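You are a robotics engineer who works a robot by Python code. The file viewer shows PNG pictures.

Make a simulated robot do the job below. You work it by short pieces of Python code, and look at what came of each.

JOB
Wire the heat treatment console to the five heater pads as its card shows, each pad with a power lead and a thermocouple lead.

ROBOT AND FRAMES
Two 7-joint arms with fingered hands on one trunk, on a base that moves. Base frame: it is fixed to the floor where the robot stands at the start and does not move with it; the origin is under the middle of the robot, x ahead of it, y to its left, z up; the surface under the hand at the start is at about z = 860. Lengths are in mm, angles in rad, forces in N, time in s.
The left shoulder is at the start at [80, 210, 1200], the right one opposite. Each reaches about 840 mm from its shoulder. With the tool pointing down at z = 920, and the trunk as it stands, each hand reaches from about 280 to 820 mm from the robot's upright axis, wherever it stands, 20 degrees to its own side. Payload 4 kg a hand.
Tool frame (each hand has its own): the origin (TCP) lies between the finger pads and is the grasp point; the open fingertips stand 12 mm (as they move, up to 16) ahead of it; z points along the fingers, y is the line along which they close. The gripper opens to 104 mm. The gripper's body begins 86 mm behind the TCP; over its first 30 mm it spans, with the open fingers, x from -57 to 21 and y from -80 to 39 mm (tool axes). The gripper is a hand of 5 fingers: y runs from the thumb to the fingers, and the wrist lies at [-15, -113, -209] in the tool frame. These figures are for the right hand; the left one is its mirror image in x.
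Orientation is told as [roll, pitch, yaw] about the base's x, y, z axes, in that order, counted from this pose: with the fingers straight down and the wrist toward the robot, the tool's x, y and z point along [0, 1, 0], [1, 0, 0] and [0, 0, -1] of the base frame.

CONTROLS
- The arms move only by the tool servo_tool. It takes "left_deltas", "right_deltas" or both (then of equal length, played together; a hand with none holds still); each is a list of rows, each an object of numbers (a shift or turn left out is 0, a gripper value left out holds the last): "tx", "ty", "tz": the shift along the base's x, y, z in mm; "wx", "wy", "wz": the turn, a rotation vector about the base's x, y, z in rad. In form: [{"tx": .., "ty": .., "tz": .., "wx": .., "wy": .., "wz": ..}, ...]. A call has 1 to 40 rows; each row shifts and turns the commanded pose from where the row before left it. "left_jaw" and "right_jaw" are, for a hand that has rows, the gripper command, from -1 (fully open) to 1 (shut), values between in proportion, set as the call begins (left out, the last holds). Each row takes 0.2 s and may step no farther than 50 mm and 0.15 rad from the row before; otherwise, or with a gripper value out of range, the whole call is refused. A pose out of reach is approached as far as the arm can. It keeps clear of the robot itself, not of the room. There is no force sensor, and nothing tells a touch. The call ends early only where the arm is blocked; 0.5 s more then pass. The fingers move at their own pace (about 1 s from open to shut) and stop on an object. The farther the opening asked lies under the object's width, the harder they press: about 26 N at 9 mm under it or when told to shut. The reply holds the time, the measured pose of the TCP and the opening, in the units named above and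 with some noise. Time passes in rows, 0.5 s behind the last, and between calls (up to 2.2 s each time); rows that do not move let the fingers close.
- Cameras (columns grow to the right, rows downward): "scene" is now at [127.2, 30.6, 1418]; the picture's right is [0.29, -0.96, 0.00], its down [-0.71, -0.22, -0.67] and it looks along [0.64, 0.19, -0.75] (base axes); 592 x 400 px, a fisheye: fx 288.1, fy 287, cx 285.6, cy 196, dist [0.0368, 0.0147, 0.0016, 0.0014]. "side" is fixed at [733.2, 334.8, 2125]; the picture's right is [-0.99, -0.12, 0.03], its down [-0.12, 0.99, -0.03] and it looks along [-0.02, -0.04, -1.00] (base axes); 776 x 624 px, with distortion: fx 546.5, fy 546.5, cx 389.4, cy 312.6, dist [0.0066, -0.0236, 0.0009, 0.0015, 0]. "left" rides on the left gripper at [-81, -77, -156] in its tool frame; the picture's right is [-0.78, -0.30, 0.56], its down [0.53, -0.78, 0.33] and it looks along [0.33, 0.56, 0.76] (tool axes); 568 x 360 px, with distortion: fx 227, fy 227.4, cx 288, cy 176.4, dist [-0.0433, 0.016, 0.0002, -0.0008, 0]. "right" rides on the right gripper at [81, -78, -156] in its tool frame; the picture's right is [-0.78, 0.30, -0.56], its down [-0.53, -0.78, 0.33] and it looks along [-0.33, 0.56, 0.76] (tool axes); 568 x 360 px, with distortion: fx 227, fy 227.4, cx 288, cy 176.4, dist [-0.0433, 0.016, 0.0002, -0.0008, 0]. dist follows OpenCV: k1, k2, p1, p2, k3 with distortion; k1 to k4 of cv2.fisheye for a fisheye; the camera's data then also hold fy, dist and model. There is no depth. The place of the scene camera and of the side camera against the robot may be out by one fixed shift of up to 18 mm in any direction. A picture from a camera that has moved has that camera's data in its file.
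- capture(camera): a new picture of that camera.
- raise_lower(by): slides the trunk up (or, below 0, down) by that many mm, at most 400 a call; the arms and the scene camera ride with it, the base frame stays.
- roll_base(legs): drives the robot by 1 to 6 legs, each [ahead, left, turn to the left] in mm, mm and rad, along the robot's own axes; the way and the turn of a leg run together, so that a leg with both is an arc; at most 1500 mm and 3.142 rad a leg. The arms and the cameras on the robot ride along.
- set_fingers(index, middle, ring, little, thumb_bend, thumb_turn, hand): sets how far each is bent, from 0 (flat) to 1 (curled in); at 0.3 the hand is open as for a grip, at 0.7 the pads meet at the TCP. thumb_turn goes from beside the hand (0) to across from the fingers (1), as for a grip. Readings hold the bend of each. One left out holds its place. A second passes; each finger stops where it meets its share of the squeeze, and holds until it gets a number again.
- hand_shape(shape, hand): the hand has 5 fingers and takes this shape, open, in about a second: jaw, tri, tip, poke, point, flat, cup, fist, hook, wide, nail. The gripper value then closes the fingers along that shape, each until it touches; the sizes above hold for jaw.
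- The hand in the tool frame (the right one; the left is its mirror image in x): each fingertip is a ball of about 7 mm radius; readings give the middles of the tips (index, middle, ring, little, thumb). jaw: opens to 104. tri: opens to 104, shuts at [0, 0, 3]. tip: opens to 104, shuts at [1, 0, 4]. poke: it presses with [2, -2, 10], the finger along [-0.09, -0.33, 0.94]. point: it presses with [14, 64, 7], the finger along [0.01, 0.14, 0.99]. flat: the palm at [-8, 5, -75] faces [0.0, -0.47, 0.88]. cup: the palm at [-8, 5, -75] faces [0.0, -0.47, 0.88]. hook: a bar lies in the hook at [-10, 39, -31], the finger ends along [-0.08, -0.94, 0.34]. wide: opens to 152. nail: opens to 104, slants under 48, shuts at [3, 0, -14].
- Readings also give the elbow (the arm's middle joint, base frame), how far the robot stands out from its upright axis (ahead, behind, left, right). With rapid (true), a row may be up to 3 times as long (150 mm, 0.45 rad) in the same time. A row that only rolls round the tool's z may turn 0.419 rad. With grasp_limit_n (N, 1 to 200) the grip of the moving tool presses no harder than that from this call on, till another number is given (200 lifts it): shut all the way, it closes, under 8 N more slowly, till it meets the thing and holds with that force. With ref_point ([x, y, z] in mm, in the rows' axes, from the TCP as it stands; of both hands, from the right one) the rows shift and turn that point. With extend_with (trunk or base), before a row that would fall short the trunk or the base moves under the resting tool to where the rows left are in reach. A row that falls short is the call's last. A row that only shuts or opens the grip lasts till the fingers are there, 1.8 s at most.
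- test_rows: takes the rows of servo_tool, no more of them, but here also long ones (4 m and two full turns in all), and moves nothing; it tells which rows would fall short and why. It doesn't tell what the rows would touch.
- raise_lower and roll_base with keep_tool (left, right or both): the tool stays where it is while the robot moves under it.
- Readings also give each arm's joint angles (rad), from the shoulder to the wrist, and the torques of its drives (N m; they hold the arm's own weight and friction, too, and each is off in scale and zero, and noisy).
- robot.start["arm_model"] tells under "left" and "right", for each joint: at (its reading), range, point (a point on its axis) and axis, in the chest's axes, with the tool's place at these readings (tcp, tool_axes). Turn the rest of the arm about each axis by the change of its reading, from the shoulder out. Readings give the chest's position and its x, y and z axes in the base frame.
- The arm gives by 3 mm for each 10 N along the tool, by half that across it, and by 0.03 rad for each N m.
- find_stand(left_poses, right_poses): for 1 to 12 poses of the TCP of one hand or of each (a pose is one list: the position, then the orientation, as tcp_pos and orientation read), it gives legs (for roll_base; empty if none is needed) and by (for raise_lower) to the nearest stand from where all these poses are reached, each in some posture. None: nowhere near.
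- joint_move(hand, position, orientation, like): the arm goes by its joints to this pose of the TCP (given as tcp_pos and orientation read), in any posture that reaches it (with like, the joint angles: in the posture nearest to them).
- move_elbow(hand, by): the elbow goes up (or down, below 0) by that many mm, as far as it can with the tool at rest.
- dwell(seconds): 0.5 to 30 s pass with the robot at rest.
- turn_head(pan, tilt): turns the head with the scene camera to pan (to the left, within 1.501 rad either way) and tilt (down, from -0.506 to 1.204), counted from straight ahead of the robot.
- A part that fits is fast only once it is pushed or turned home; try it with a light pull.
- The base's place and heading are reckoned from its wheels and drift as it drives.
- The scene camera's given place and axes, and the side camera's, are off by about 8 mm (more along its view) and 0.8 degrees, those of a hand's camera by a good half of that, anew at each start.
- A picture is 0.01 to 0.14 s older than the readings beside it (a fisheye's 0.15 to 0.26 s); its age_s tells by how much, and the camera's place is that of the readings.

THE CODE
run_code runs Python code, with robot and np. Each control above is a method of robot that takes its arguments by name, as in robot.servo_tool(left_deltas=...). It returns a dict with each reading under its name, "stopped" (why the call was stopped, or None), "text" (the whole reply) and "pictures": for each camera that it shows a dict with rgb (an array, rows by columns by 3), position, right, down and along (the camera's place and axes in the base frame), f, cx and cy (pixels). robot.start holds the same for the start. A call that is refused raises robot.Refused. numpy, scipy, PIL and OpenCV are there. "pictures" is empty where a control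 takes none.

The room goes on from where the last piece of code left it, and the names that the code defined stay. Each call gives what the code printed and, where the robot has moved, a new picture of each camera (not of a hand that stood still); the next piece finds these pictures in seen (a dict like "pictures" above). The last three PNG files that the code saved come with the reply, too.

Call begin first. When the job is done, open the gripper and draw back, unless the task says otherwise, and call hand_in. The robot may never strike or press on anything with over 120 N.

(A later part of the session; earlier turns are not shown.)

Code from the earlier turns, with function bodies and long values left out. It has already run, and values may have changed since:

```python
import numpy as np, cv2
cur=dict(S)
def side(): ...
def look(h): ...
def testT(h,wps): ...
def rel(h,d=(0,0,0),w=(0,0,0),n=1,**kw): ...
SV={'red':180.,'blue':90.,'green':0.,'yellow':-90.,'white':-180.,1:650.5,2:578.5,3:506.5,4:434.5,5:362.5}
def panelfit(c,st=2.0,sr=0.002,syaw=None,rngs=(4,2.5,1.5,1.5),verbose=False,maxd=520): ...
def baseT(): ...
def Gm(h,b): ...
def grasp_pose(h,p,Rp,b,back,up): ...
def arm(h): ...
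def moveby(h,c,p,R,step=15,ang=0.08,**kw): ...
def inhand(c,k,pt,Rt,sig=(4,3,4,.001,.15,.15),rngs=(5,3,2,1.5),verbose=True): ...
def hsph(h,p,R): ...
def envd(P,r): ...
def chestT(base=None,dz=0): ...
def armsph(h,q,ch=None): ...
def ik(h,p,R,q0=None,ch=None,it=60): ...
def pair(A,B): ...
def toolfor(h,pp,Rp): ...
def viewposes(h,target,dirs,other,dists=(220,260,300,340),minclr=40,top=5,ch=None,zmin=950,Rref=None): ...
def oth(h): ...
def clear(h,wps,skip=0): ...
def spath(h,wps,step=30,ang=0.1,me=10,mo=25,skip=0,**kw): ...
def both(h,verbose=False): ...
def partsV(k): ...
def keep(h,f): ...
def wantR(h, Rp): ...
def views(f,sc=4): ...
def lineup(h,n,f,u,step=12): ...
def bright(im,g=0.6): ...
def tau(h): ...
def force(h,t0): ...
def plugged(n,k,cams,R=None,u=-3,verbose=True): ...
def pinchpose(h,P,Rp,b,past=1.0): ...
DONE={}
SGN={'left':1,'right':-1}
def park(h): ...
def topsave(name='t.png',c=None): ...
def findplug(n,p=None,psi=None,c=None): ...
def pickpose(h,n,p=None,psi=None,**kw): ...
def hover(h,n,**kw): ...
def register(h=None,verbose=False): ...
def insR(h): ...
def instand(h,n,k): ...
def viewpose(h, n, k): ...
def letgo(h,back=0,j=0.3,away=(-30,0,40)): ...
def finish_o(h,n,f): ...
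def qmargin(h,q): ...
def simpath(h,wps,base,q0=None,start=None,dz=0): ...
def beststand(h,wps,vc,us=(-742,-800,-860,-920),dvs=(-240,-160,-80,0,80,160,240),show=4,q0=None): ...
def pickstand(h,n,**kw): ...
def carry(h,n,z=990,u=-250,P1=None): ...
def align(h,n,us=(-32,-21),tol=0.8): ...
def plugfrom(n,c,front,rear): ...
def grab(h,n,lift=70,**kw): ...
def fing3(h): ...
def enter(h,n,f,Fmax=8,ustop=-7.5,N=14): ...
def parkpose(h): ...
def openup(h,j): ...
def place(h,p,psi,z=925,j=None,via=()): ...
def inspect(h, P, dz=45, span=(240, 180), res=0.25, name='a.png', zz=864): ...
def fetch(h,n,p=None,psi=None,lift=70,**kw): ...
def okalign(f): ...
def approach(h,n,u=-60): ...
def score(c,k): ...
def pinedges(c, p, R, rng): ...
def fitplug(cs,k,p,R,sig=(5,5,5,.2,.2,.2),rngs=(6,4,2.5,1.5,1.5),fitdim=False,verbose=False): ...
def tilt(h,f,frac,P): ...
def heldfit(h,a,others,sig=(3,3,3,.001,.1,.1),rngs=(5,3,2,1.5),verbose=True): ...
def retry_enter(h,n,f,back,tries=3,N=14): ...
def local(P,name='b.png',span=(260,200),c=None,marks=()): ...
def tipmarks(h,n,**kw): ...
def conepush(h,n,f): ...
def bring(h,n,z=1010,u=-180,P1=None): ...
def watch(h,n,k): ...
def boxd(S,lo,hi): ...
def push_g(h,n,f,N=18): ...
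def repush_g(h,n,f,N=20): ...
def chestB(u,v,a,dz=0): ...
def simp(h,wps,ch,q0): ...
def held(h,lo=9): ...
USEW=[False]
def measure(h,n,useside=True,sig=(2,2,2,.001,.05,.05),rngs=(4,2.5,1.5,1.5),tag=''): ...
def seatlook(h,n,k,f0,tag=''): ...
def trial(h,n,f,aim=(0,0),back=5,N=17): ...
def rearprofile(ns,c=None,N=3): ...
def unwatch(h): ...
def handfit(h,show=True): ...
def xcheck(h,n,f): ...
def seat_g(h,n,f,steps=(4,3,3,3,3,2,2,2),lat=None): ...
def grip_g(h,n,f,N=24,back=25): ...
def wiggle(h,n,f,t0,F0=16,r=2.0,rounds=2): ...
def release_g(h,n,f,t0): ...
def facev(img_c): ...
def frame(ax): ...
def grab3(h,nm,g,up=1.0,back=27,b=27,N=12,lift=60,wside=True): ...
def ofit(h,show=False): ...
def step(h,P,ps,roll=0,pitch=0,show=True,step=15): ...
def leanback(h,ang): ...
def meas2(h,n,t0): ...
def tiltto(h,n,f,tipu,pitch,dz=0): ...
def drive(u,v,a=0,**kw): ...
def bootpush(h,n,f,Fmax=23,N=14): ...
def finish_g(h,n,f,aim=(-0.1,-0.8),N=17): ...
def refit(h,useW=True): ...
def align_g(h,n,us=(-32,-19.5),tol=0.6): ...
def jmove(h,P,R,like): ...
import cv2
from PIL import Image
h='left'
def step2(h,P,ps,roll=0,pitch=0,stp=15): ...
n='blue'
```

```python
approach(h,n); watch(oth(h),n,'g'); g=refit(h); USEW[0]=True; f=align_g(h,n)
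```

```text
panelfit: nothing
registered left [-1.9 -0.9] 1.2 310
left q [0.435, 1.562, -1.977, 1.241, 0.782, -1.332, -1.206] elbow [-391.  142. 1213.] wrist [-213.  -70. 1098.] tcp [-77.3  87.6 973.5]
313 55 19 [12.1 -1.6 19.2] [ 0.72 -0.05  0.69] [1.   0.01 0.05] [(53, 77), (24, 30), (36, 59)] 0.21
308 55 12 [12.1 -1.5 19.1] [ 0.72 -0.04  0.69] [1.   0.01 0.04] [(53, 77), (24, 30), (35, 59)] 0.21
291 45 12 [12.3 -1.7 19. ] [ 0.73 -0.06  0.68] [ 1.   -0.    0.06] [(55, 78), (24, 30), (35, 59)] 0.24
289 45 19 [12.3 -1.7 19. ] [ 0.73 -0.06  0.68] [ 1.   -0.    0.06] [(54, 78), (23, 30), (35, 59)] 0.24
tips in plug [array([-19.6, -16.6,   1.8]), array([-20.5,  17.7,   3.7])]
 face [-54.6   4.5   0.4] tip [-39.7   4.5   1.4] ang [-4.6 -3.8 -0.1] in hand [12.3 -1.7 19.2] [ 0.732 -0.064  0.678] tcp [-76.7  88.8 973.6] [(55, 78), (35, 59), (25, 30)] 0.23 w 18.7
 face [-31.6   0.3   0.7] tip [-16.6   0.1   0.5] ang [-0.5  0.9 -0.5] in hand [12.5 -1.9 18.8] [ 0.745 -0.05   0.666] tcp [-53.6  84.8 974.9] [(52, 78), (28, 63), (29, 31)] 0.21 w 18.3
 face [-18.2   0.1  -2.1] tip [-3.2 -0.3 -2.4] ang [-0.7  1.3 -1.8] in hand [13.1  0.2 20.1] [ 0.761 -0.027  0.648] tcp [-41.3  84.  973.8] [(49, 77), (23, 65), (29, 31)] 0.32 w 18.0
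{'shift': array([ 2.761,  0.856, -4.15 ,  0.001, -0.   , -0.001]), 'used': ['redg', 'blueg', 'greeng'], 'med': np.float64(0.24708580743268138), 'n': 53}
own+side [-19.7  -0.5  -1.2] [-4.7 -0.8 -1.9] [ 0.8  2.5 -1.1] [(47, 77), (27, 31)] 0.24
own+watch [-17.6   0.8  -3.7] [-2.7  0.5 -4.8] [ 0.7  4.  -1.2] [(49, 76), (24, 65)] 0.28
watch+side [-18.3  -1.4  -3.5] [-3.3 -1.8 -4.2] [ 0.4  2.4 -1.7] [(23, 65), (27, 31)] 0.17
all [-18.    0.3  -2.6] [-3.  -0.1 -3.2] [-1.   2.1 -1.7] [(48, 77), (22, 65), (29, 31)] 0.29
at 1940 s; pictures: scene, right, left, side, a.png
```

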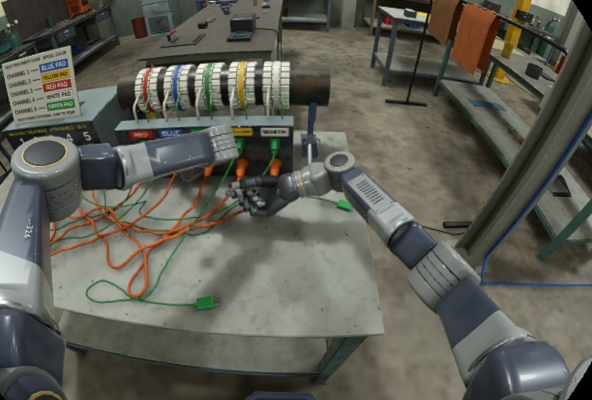

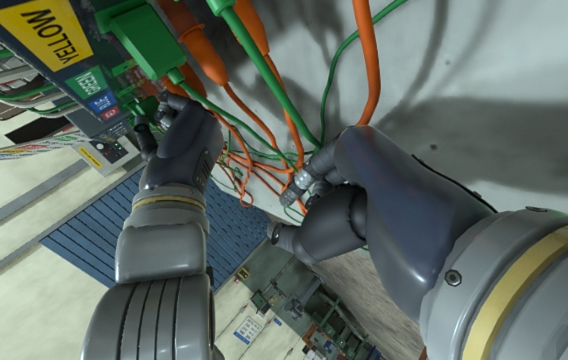

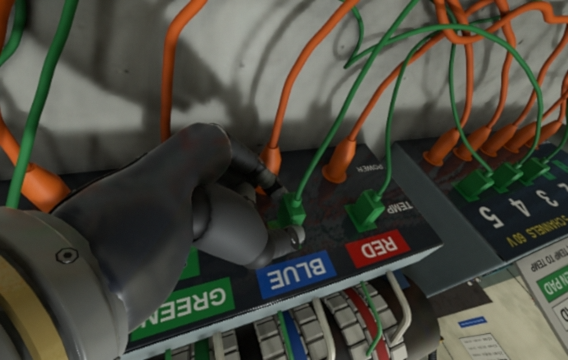

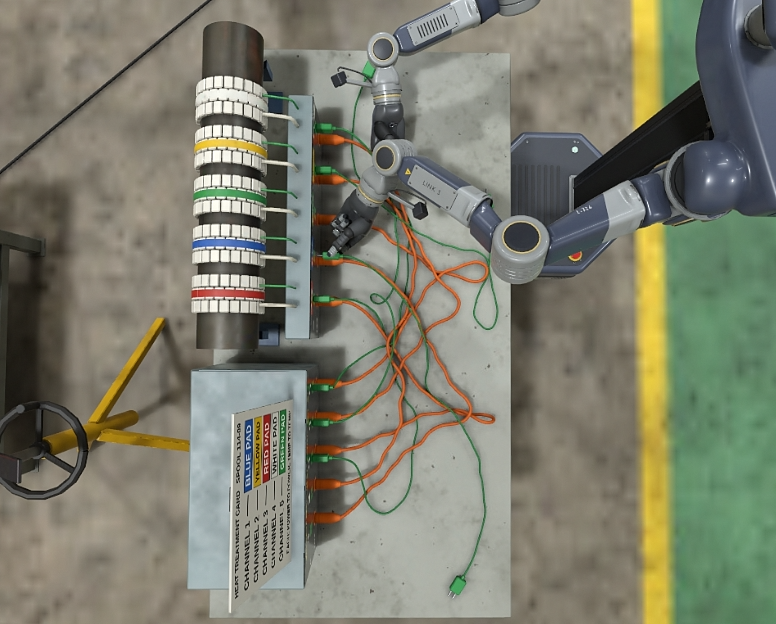

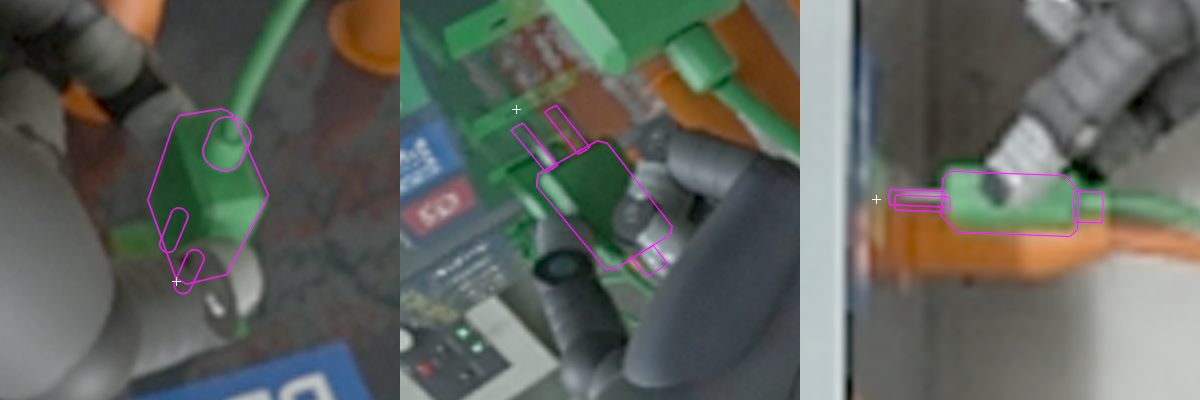

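```python
USEW[0]=False
f=finish_g(h,n,f)
```

```text
face [-19.4  -0.6  -1.2] tip [-4.5 -1.  -1.8] ang [ 1.9  2.5 -1.3] in hand [12.6 -0.7 18.3] [ 0.755 -0.005  0.655] tcp [-41.1  84.3 973.8] [(47, 77), (47, 77), (30, 32)] 0.23 w 17.9
 face [-20.   -0.   -0.3] tip [-5.1 -0.3 -1.1] ang [ 2.7  3.1 -1.1] in hand [12.2 -0.8 17.6] [0.753 0.006 0.658] tcp [-41.   85.1 974.5] [(48, 77), (48, 77), (30, 32)] 0.19 w 17.9
 face [-14.3   0.6  -0.1] tip [ 0.7  0.5 -0.9] ang [ 2.9  3.  -0.4] in hand [11.9 -0.7 17.8] [0.745 0.003 0.667] tcp [-35.1  85.4 974.7] [(47, 77), (47, 77), (30, 32)] 0.25 w 17.9
  F [ 0.4 -1.2  0.3]
 face [-12.   -0.3  -0.2] tip [ 3.   0.1 -0.9] ang [2.1 2.8 1.5] in hand [10.7 -0.8 17.4] [ 0.724 -0.002  0.69 ] tcp [-31.6  84.  974.6] [(46, 77), (46, 77), (30, 32)] 0.24 w 18.6
  F [ 2.9 -1.1  0.8]
 face [-8.9  0.2 -0.5] tip [ 6.   0.4 -1.3] ang [1.1 3.1 0.7] in hand [11.1 -1.  17.2] [0.736 0.006 0.677] tcp [-28.7  84.8 974. ] [(45, 77), (45, 77), (27, 32)] 0.20 w 16.9
  F [ 3.2 -1.3  0.7]
 face [-8.5  0.4 -1. ] axis [ 0.8 -2.9] tcp [-27.5  84.9 973.4] [(47, 78), (26, 32)] 0.19 w 16.9
  F [ 7.3  0.4 -1.2]
 face [-7.1  0.3 -1.2] axis [ 0.7 -3. ] tcp [-26.1  84.6 973.8] [(46, 78), (26, 32)] 0.20 w 17.1
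  F [ 8.9 -0.7  0.4]
 face [-2.5  0.4 -1.7] axis [ 0.7 -3.2] tcp [-21.7  84.4 973.8] [(46, 78), (27, 32)] 0.25 w 17.1
  F [ 9.6 -0.1  0.4]
free face [-1.4 -0.1 -1.1] axis [ 0.2 -0.6] tcp [-58.1  58.4 980. ] [(42, 65), (25, 68), (29, 31)] 0.26 w 38.9
   tip 10.9 [-0.9, 9.9, 4.2]  [-0.5, -13.1, 3.1]
  F [ 4.6  1.7 -0.7] tips [[-41.5, 2.1, -11.1], [-43.1, 0.8, 11.2]]
  F [10.6  2.7 -0.6] tips [[-41.7, 0.9, -11.2], [-43.0, -0.8, 11.7]]
  F [17.4  2.  -1.3] tips [[-41.1, 0.4, -11.4], [-42.1, -0.1, 11.2]]
  F [24.1  1.4 -2. ] tips [[-40.7, -0.0, -11.5], [-41.7, -0.6, 11.1]]
  pull -4.9
free face [ 0.9 -0.4 -2. ] axis [-2.6 -1.8] tcp [-69.7  57.  983.3] [(37, 61), (26, 69), (29, 31)] 0.28 w 37.3
at 1965 s; pictures: scene, left, side, a.png, b.png
```

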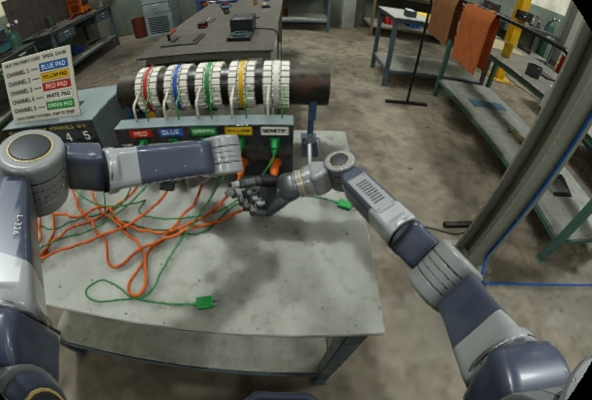

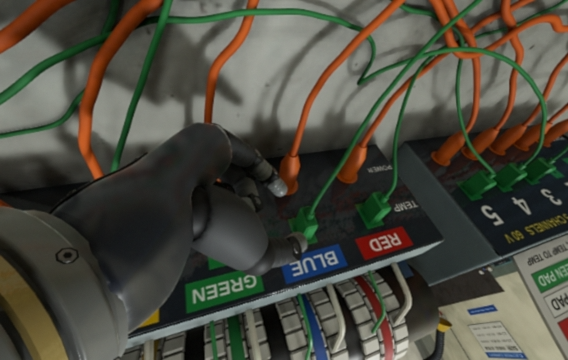

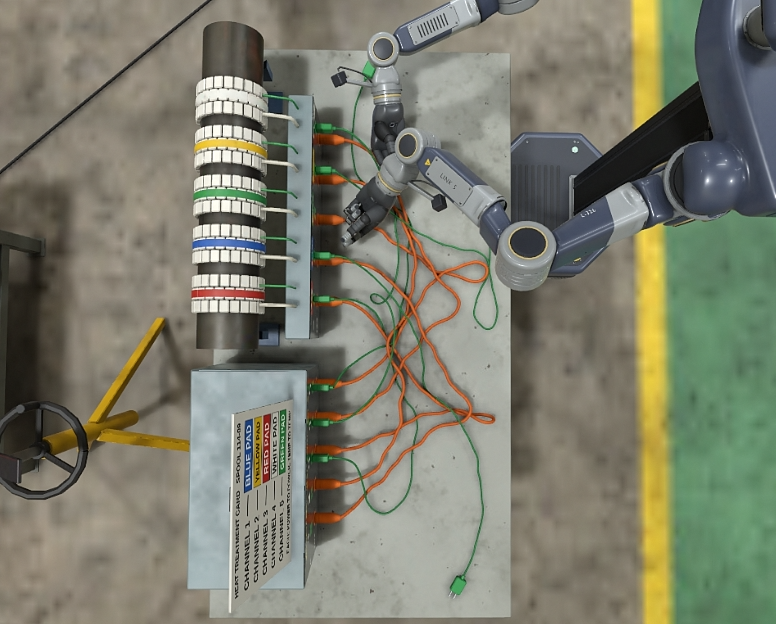

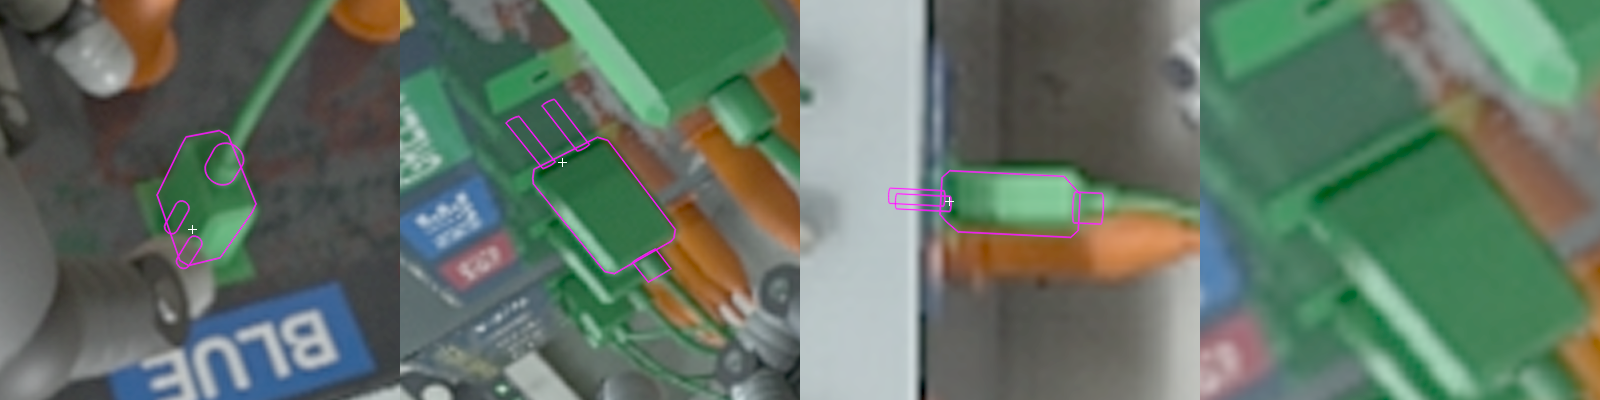

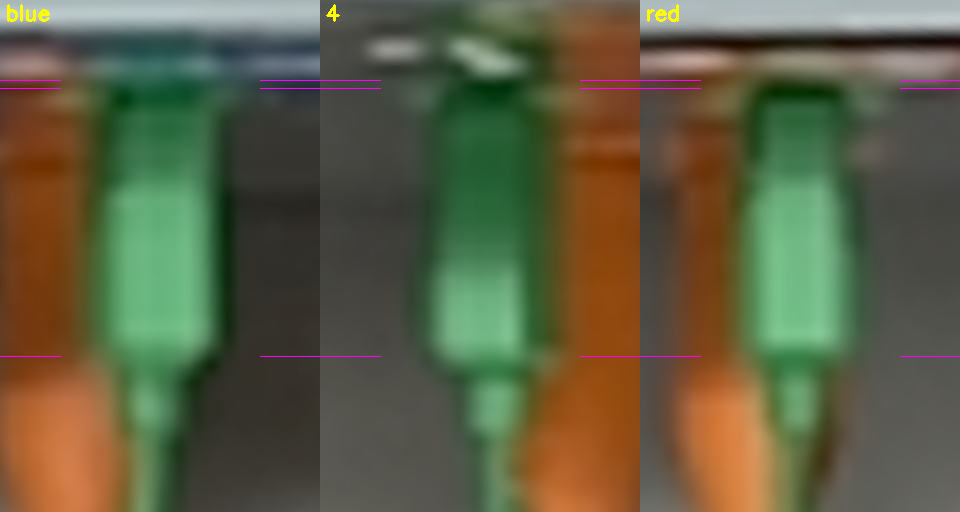

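```python
DONE[(n,'g')]='g5a'
unwatch('right'); park('left')
topsave()
c=side(); rgb=c['rgb']
Image.fromarray(cv2.resize(rgb[45:330,305:470],None,fx=4,fy=4,interpolation=cv2.INTER_CUBIC)).save('a.png')
```

```text
unwatch (np.float64(39.60972734991924), np.float64(37.01760940682621))
at 1976 s; pictures: scene, right, left, side, t.png, a.png
```

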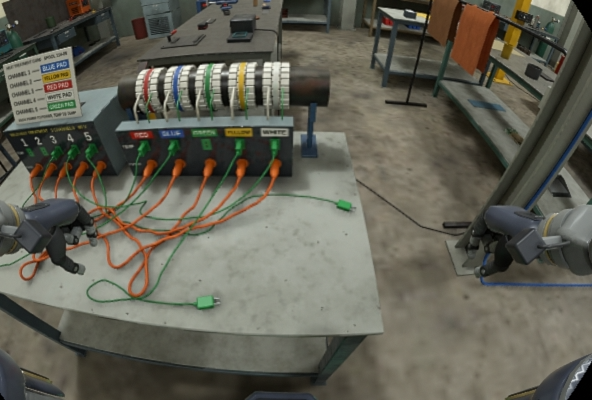

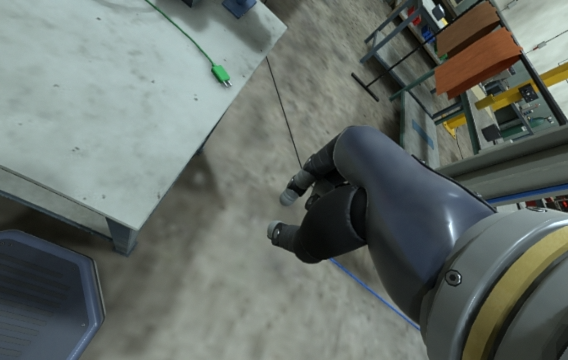

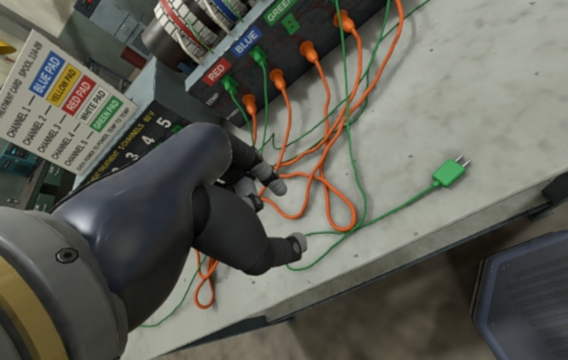

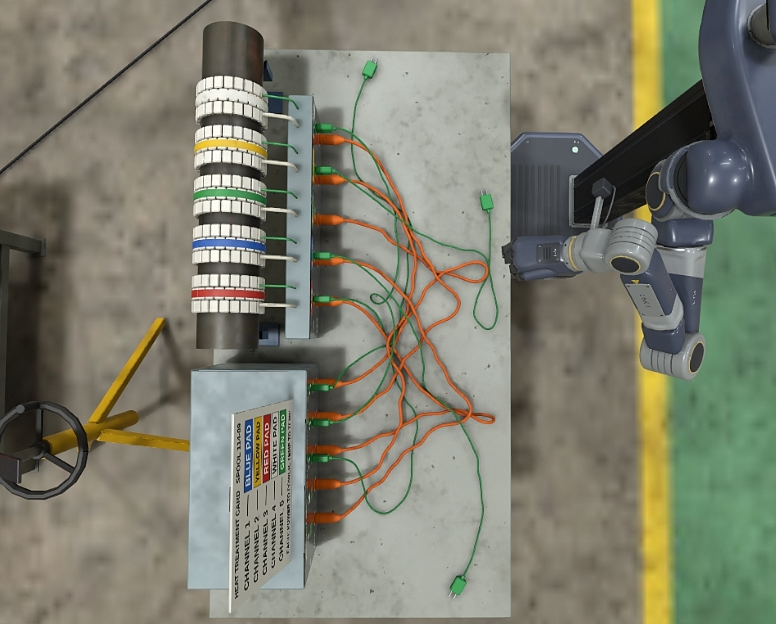

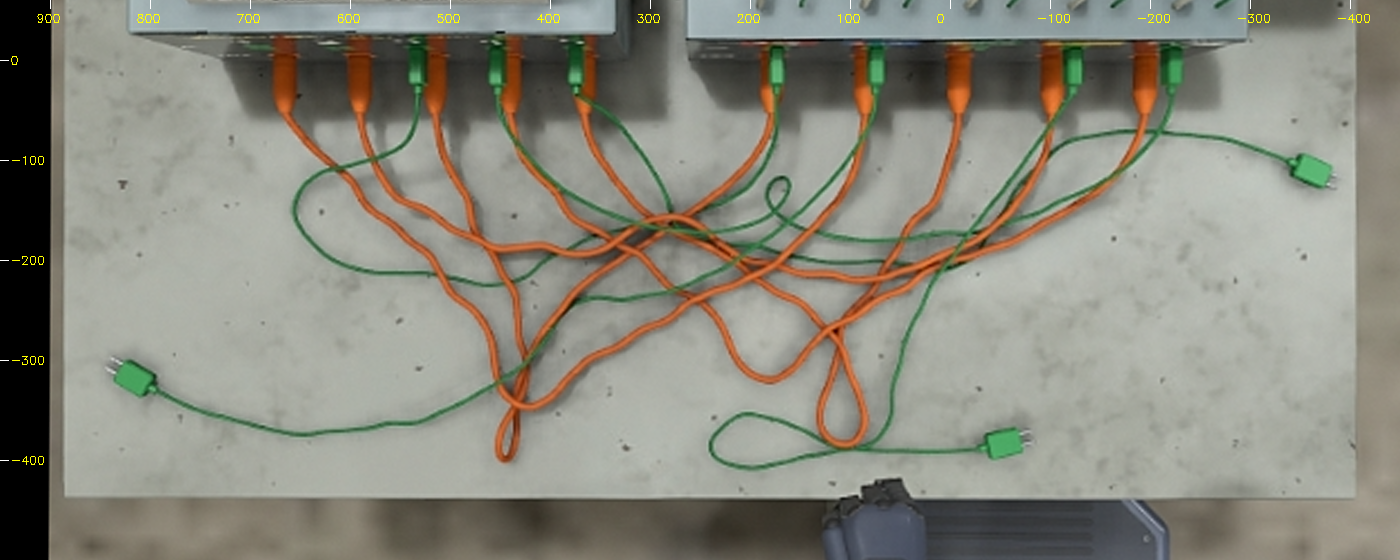

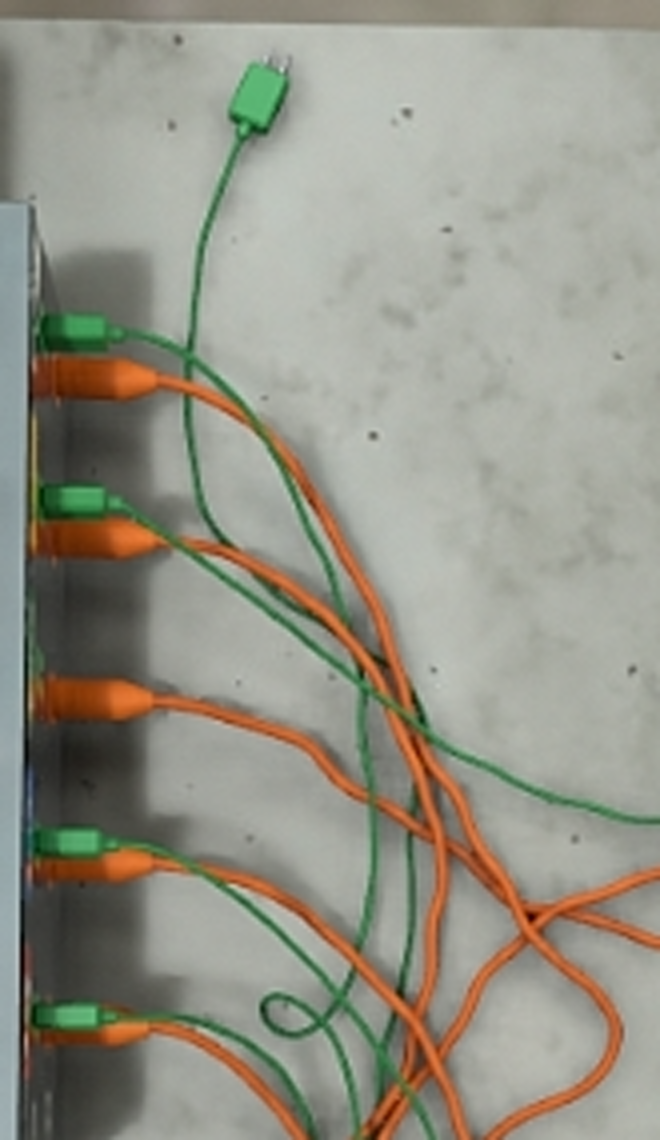

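```python
h='right'; nm='g1b'
findplug(nm,(-118,-378),-112)
st=pickstand(h,nm,N=16); print(st,baseT())
```

```text
g1b at [-117.3 -376.4  866.7] psi -113 [(32, 34)] 0.09
  stand -742 24 margin 0.44 [ 0.41  1.31 -1.8   0.83  0.53 -1.41  0.84]
  stand -742 104 margin 0.41 [ 0.55  1.29 -1.74  0.79  0.46 -1.28  0.73]
(-742, np.float64(23.863720813563333)) (array([-742.108, -203.219]), np.float64(-0.010000225887645622))
at 1976 s; pictures: none, as the robot has not moved
```

```python
drive(*st); register(h); hover(h,nm,N=16)
```

```text
base [-740.   25.] -0.01 
registered left [-2.3  0.1] 5.5 229
right q [0.489, 1.363, -1.716, 0.955, 0.51, -1.499, 0.778] elbow [-412. -339. 1145.] wrist [-162. -187. 1075.] tcp [-109.7 -355.6  916.1]
at 1982 s; pictures: scene, right, left, side
```

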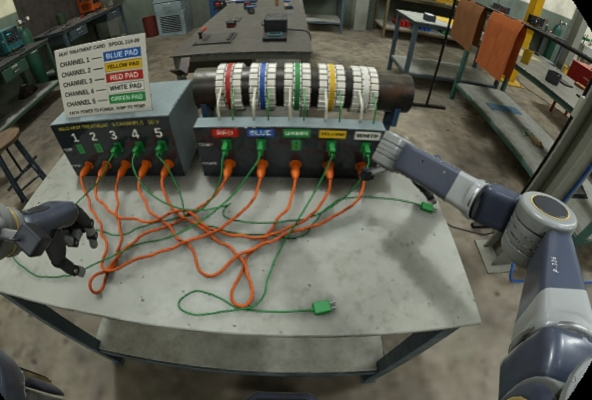

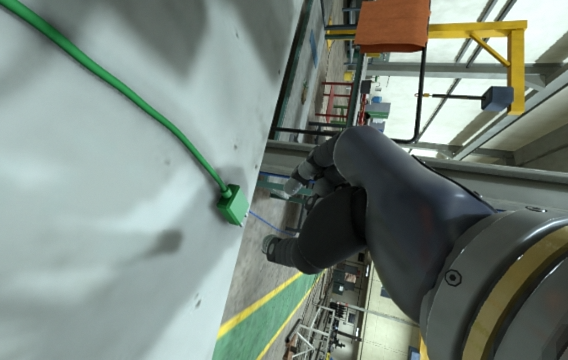

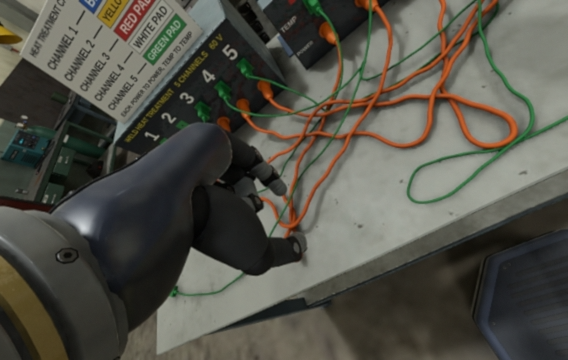

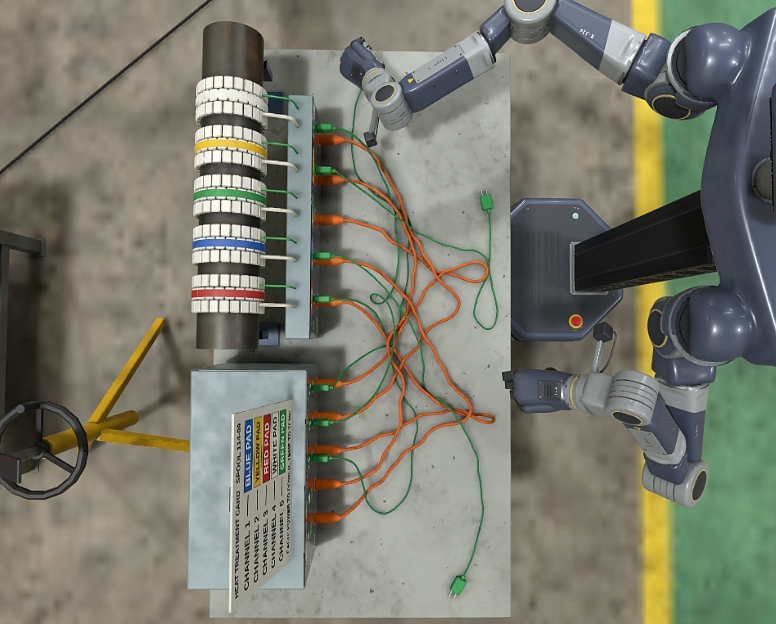

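```python
gp,gR=pickpose(h,nm)
print('cam at grasp',(gp+gR@[81,-78,-156]).round(), 'now',look(h)['position'].round() if 'position' in look(h) else None)
cs=look('scene') if False else None
r=robot.capture(camera='scene'); rgb=r['pictures']['scene']['rgb']
Image.fromarray(cv2.resize(rgb[120:240,300:450],None,fx=6,fy=6,interpolation=cv2.INTER_CUBIC)).save('a.png')
```

```text
cam at grasp [-115. -172.  923.] now [-119. -171.  972.]
at 1982 s; pictures: a.png
```

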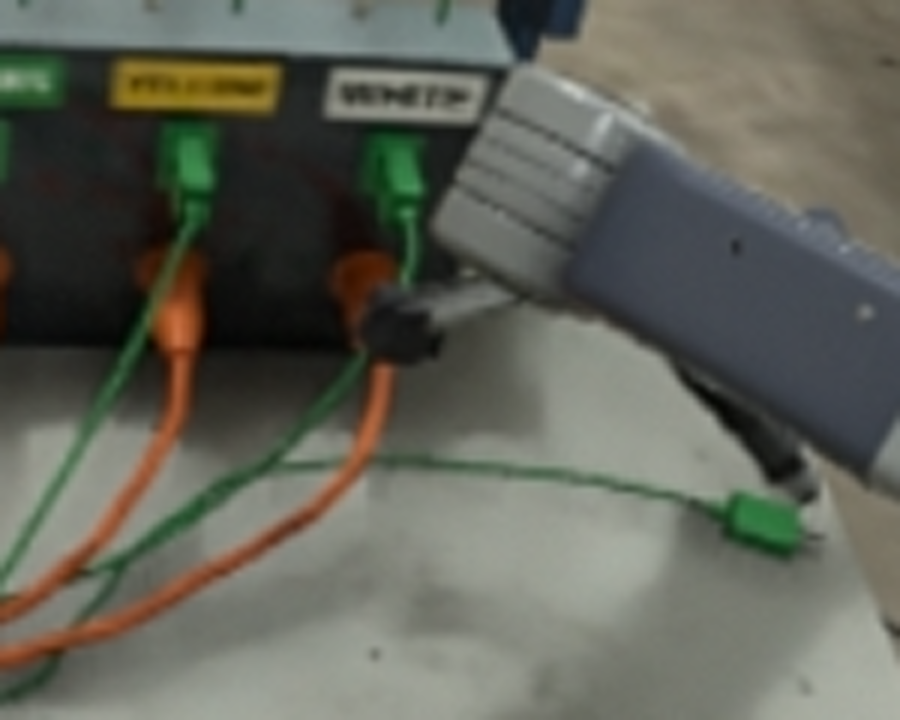

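```python
for b in (60,70,80):
    gp,gR=pickpose(h,nm,b=np.radians(b)); print(b,(gp+gR@[81,-78,-156]).round(),(gp+gR@[-15,-113,-209]).round(), testT(h,[(gp+[0,0,45],gR),(gp,gR)])[:60], np.round(clear(h,[(gp+[0,0,45],gR)])))
```

```text
60 [-112. -164.  877.] [-145. -153.  987.] every row is in reach [ 36. 405.]
70 [-112. -166.  847.] [-138. -136.  955.] every row is in reach [  6. 392.]
80 [-115. -172.  817.] [-133. -125.  921.] every row is in reach [-24. 379.]
at 1982 s; pictures: scene, side
```

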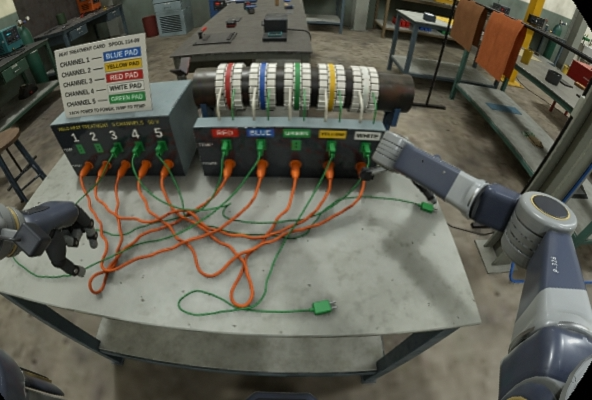

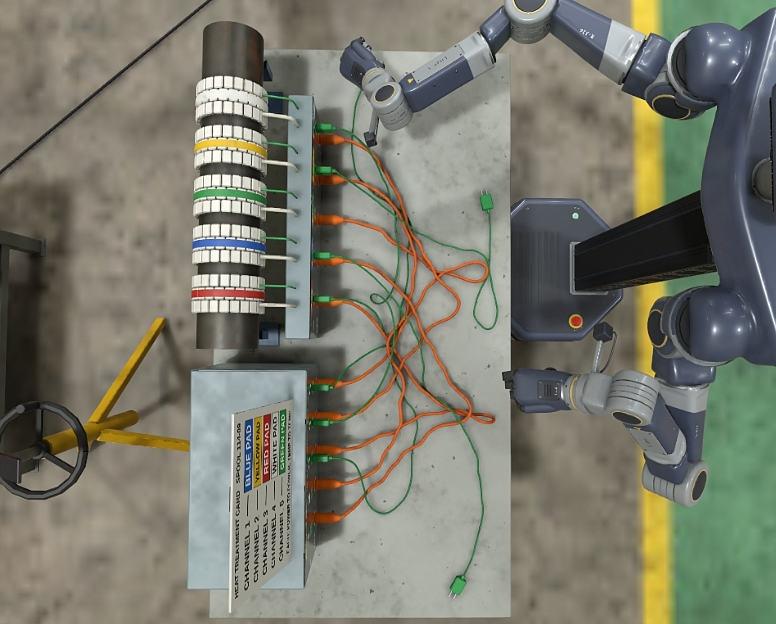

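```python
for b in (35,27,20,10):
    gp,gR=pickpose(h,nm,b=np.radians(b)); m,q,me=simpath(h,[(gp+[0,0,45],gR),(gp,gR)],tuple(baseT()[0]),np.array(cur[h+'_joint angles']))
    print(b,(gp+gR@[81,-78,-156]).round(),(gp+gR@[-15,-113,-209]).round(), testT(h,[(gp+[0,0,45],gR),(gp,gR)])[:60], np.round(clear(h,[(gp+[0,0,45],gR)])), '%.2f'%m, None if q is None else q.round(2))
```

```text
35 [-120. -183.  951.] [-171. -213. 1049.] every row is in reach [ 43. 428.] 0.58 [ 0.56  1.29 -1.68  0.96  0.51 -1.35  0.85]
27 [-125. -194.  972.] [-181. -237. 1063.] every row is in reach [ 43. 429.] 0.65 [ 0.64  1.28 -1.63  1.04  0.55 -1.29  0.87]
20 [-130. -207.  988.] [-190. -260. 1071.] every row is in reach [ 43. 430.] 0.70 [ 0.72  1.26 -1.59  1.09  0.58 -1.22  0.86]
10 [-139. -228. 1009.] [-204. -293. 1078.] every row is in reach [ 43. 429.] 0.75 [ 0.82  1.23 -1.53  1.14  0.65 -1.12  0.84]
at 1982 s; pictures: scene, side
```

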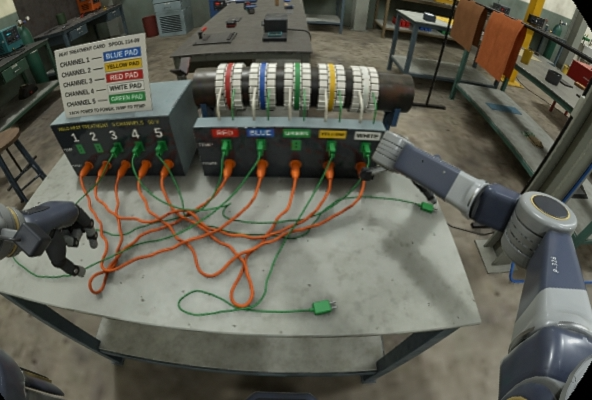

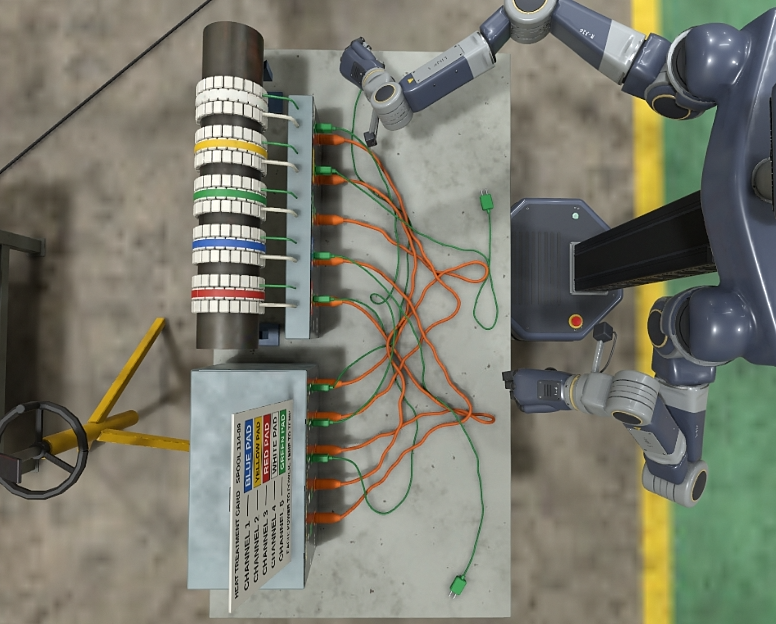

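```python
b22=np.radians(22)
gp,gR=pickpose(h,nm,b=b22); spath(h,[(gp+[0,0,45],gR)],20,0.08)
grab(h,nm,35,N=16,b=b22,up=3.2)
```

```text
own view [-118.8 -373.9  866.7] -113.4 [(68, 75)] 0.10
  own view [-118.7 -374.7  866.7] -113.9 [(72, 80)] 0.23
  tcp off [0.8 1.7 3.3] in hand [-19.3  -0.4  14.8]
   tip 20.1 [-0.5, 18.7, 4.6]  [-1.0, -19.3, 3.3]
   tip 18.5 [0.7, 16.2, 4.0]  [-0.9, -18.3, 2.9]
at 1990 s; pictures: scene, right, side, a.png
```

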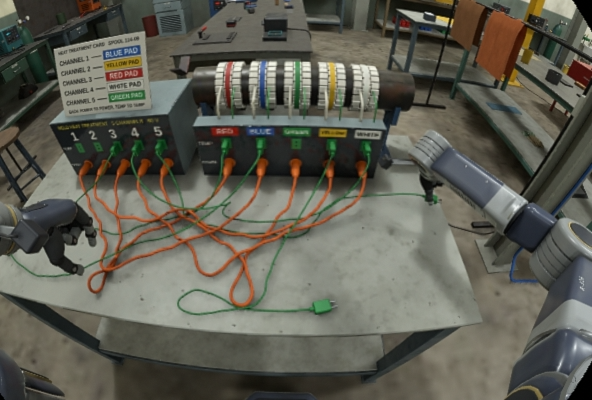

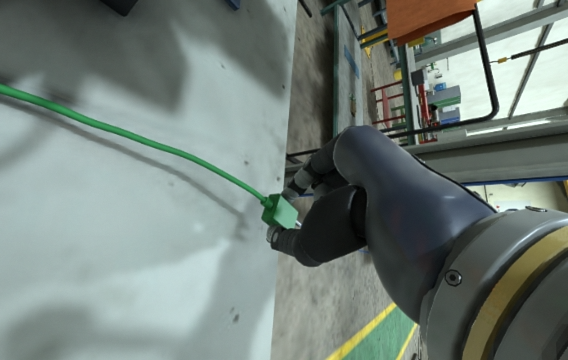

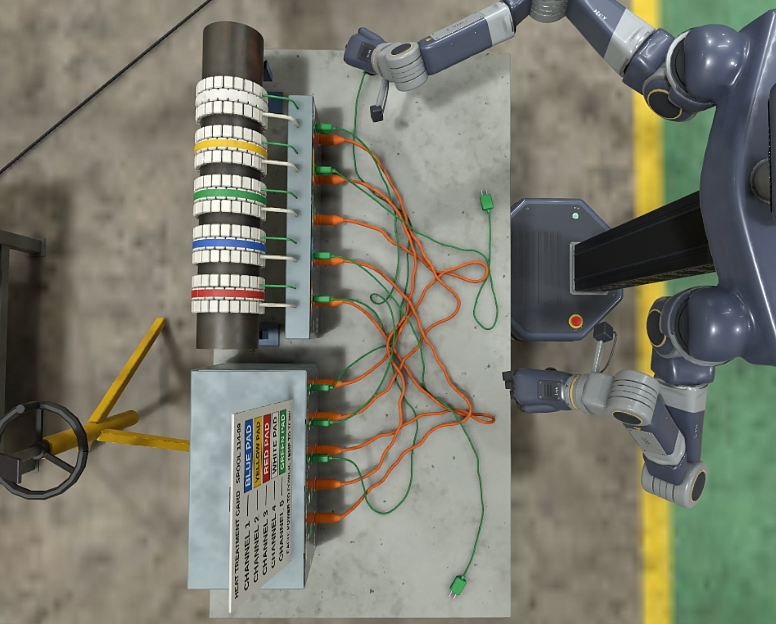

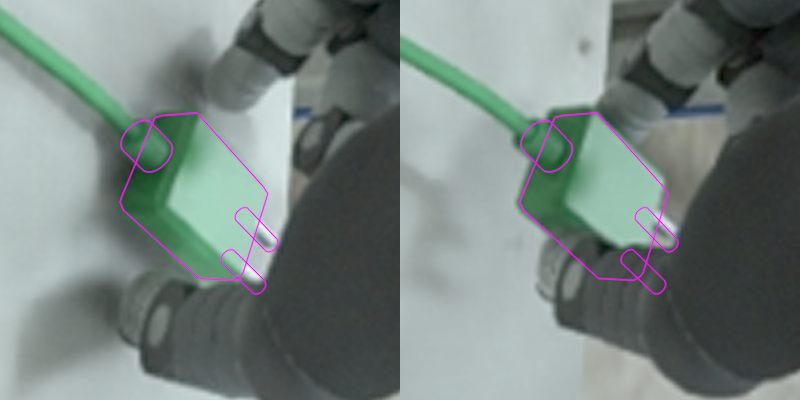

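```python
handfit(h,False)
step2(h,(-230,-415,905),-113,stp=12)
step2(h,(-360,-385,905),-116,stp=12)
handfit(h); arm(h); topsave()
```

```text
fit [(49, 81)] med 0.08 sd [1.163 0.828 1.078 0.029 0.022 0.015] shift [-2.383  1.386  0.611  0.009  0.014  0.086]
[-17.2   1.5  13.6] [-0.92  0.07  0.39] tips in plug [array([-19.1,  16.1,   1.8]), array([-20.5, -18.3,   3.5])]
fit [(48, 81)] med 0.06 sd [1.256 0.731 1.085 0.028 0.021 0.016] shift [-0.348  1.399 -0.051 -0.006  0.019 -0.03 ]
[-16.6   0.9  13.7] [-0.91  0.04  0.41] tips in plug [array([-19.1,  16.1,   1.9]), array([-20. , -19. ,   2.8])]
right q [1.351, 1.288, -1.81, 2.079, 0.476, -1.663, 1.148] elbow [-618. -472. 1119.] wrist [-417. -250. 1110.] tcp [-349.5 -365.6  911.4]
at 1996 s; pictures: scene, right, side, b.png, t.png
```

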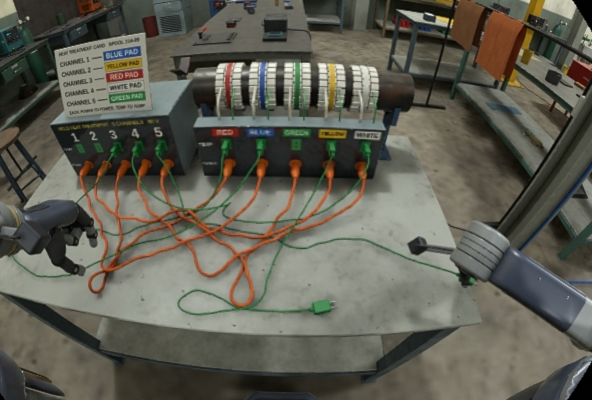

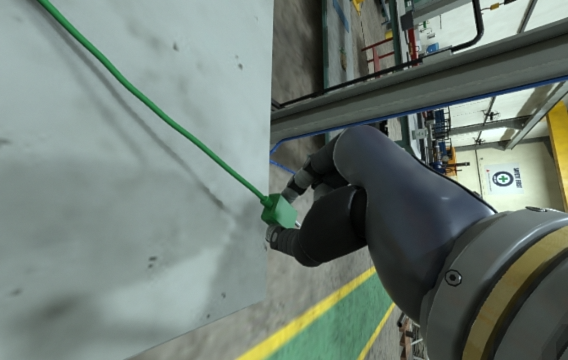

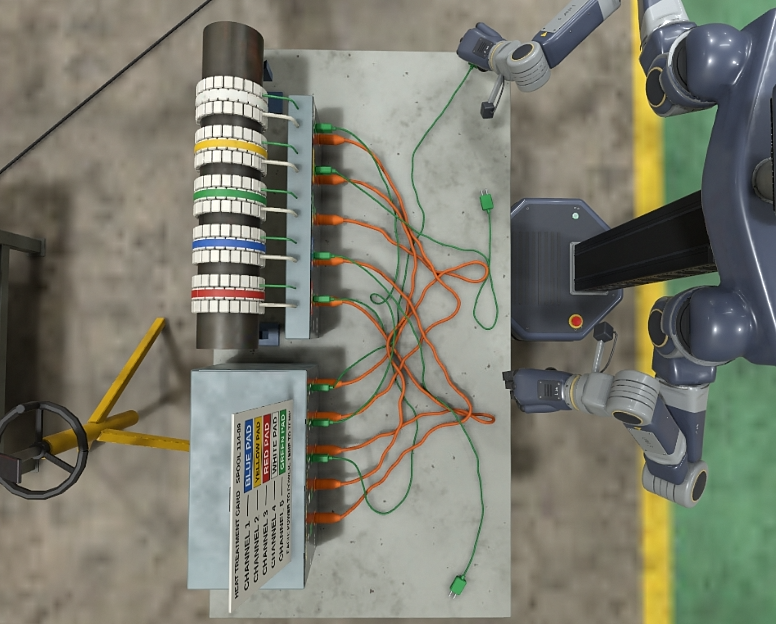

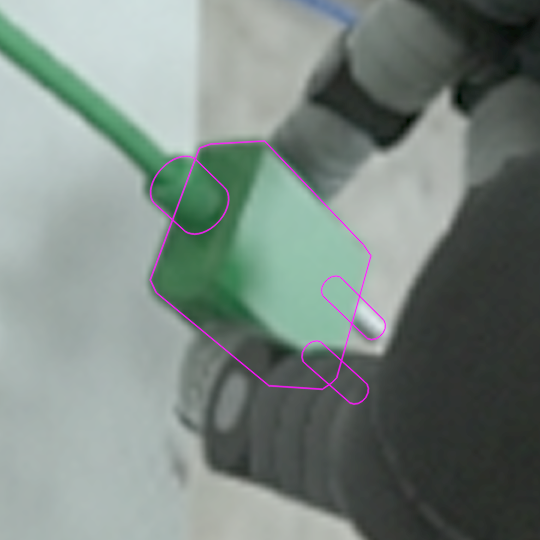

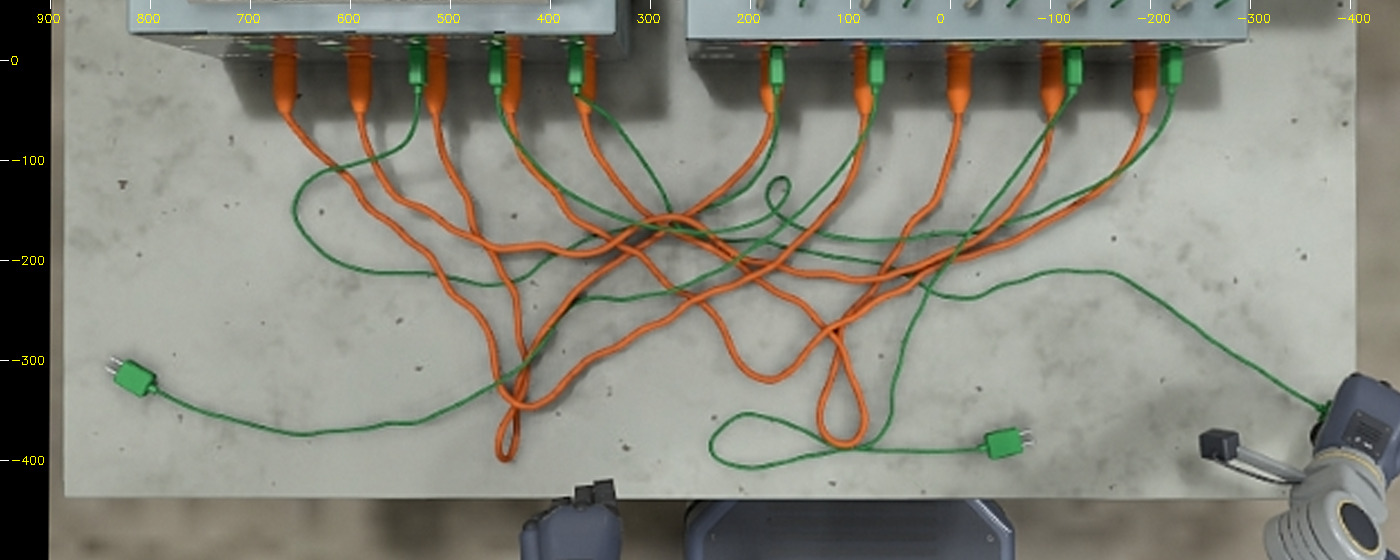

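```python
c=place(h,(-305,-350),-105,z=910)
st=pickstand(h,nm,N=16); print(st,baseT()); topsave()
```

```text
g1b placed [-312.1 -350.6  866.7] -123 [(66, 73)] 0.06
  stand -800 214 margin 0.46 [ 1.03  1.32 -1.87  1.26  0.42 -1.41  0.86]
  stand -742 294 margin 0.53 [ 1.29  1.34 -1.9   1.32  0.37 -1.25  0.77]
(-800, np.float64(213.986924478444)) (array([-741.186,   23.522]), np.float64(-0.001513745005464322))
at 2003 s; pictures: scene, right, side, t.png
```

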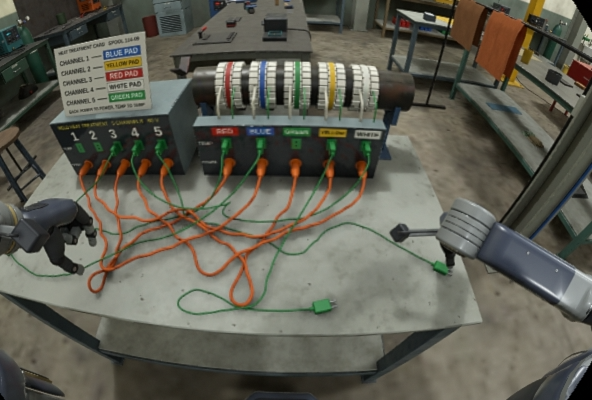

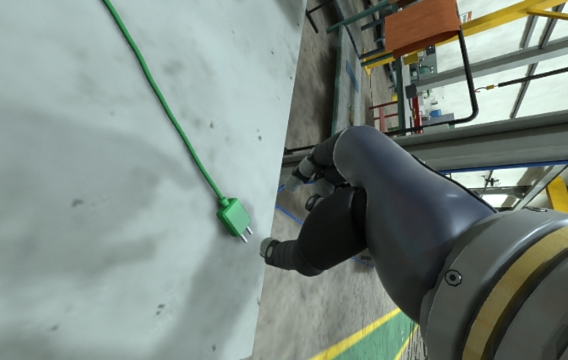

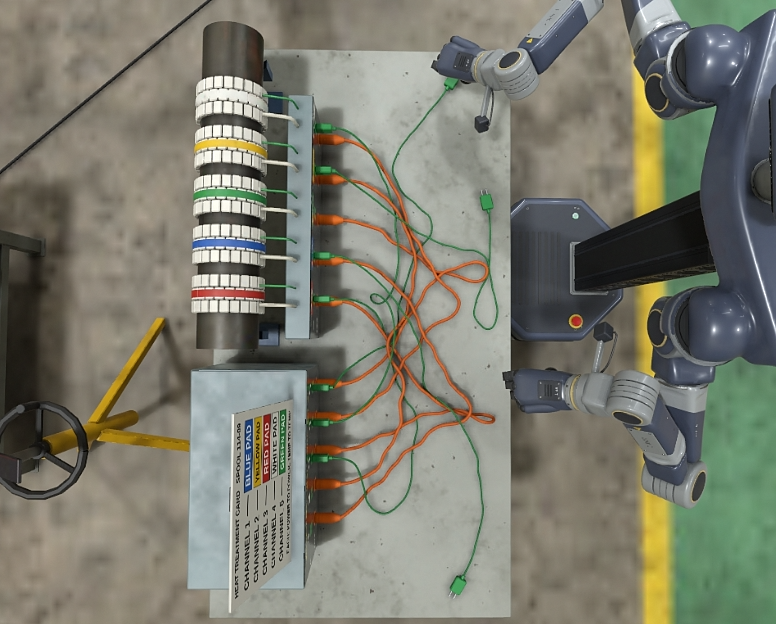

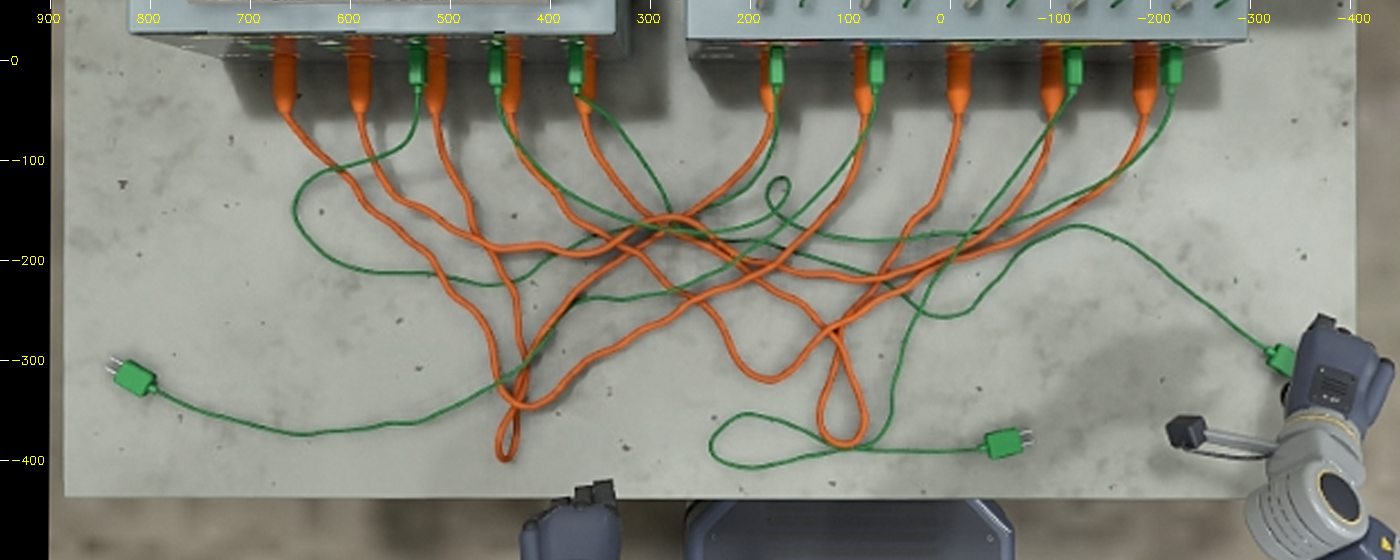

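```python
rel(h,[0,0,70],n=3)
drive(-742,160,keep_tool=h); drive(-742,296,keep_tool=h); register(h)
hover(h,nm,N=16); grab(h,nm,60,N=16)
```

```text
base [-741.  164.] -0.00 
base [-745.  290.] -0.00 
panelfit: nothing
registered left [ 0.9 -2.5] -0.8 190
right q [1.333, 1.318, -1.754, 1.408, 0.342, -1.342, 0.648] elbow [-613. -209. 1136.] wrist [-325. -156. 1073.] tcp [-300.  -332.2  915. ]
  own view [-313.6 -350.   866.7] -122.7 [(68, 74)] 0.17
  own view [-314.6 -349.9  866.7] -123.2 [(68, 74)] 0.09
  tcp off [0.8 0.4 0.7] in hand [-13.2  -1.2  18.2]
   tip 23.9 [-1.2, 22.0, 5.6]  [-0.7, -21.1, 3.2]
   tip 16.2 [-0.3, 15.5, 5.1]  [-0.9, -19.0, 3.1]
at 2019 s; pictures: scene, right, left, side, a.png
```

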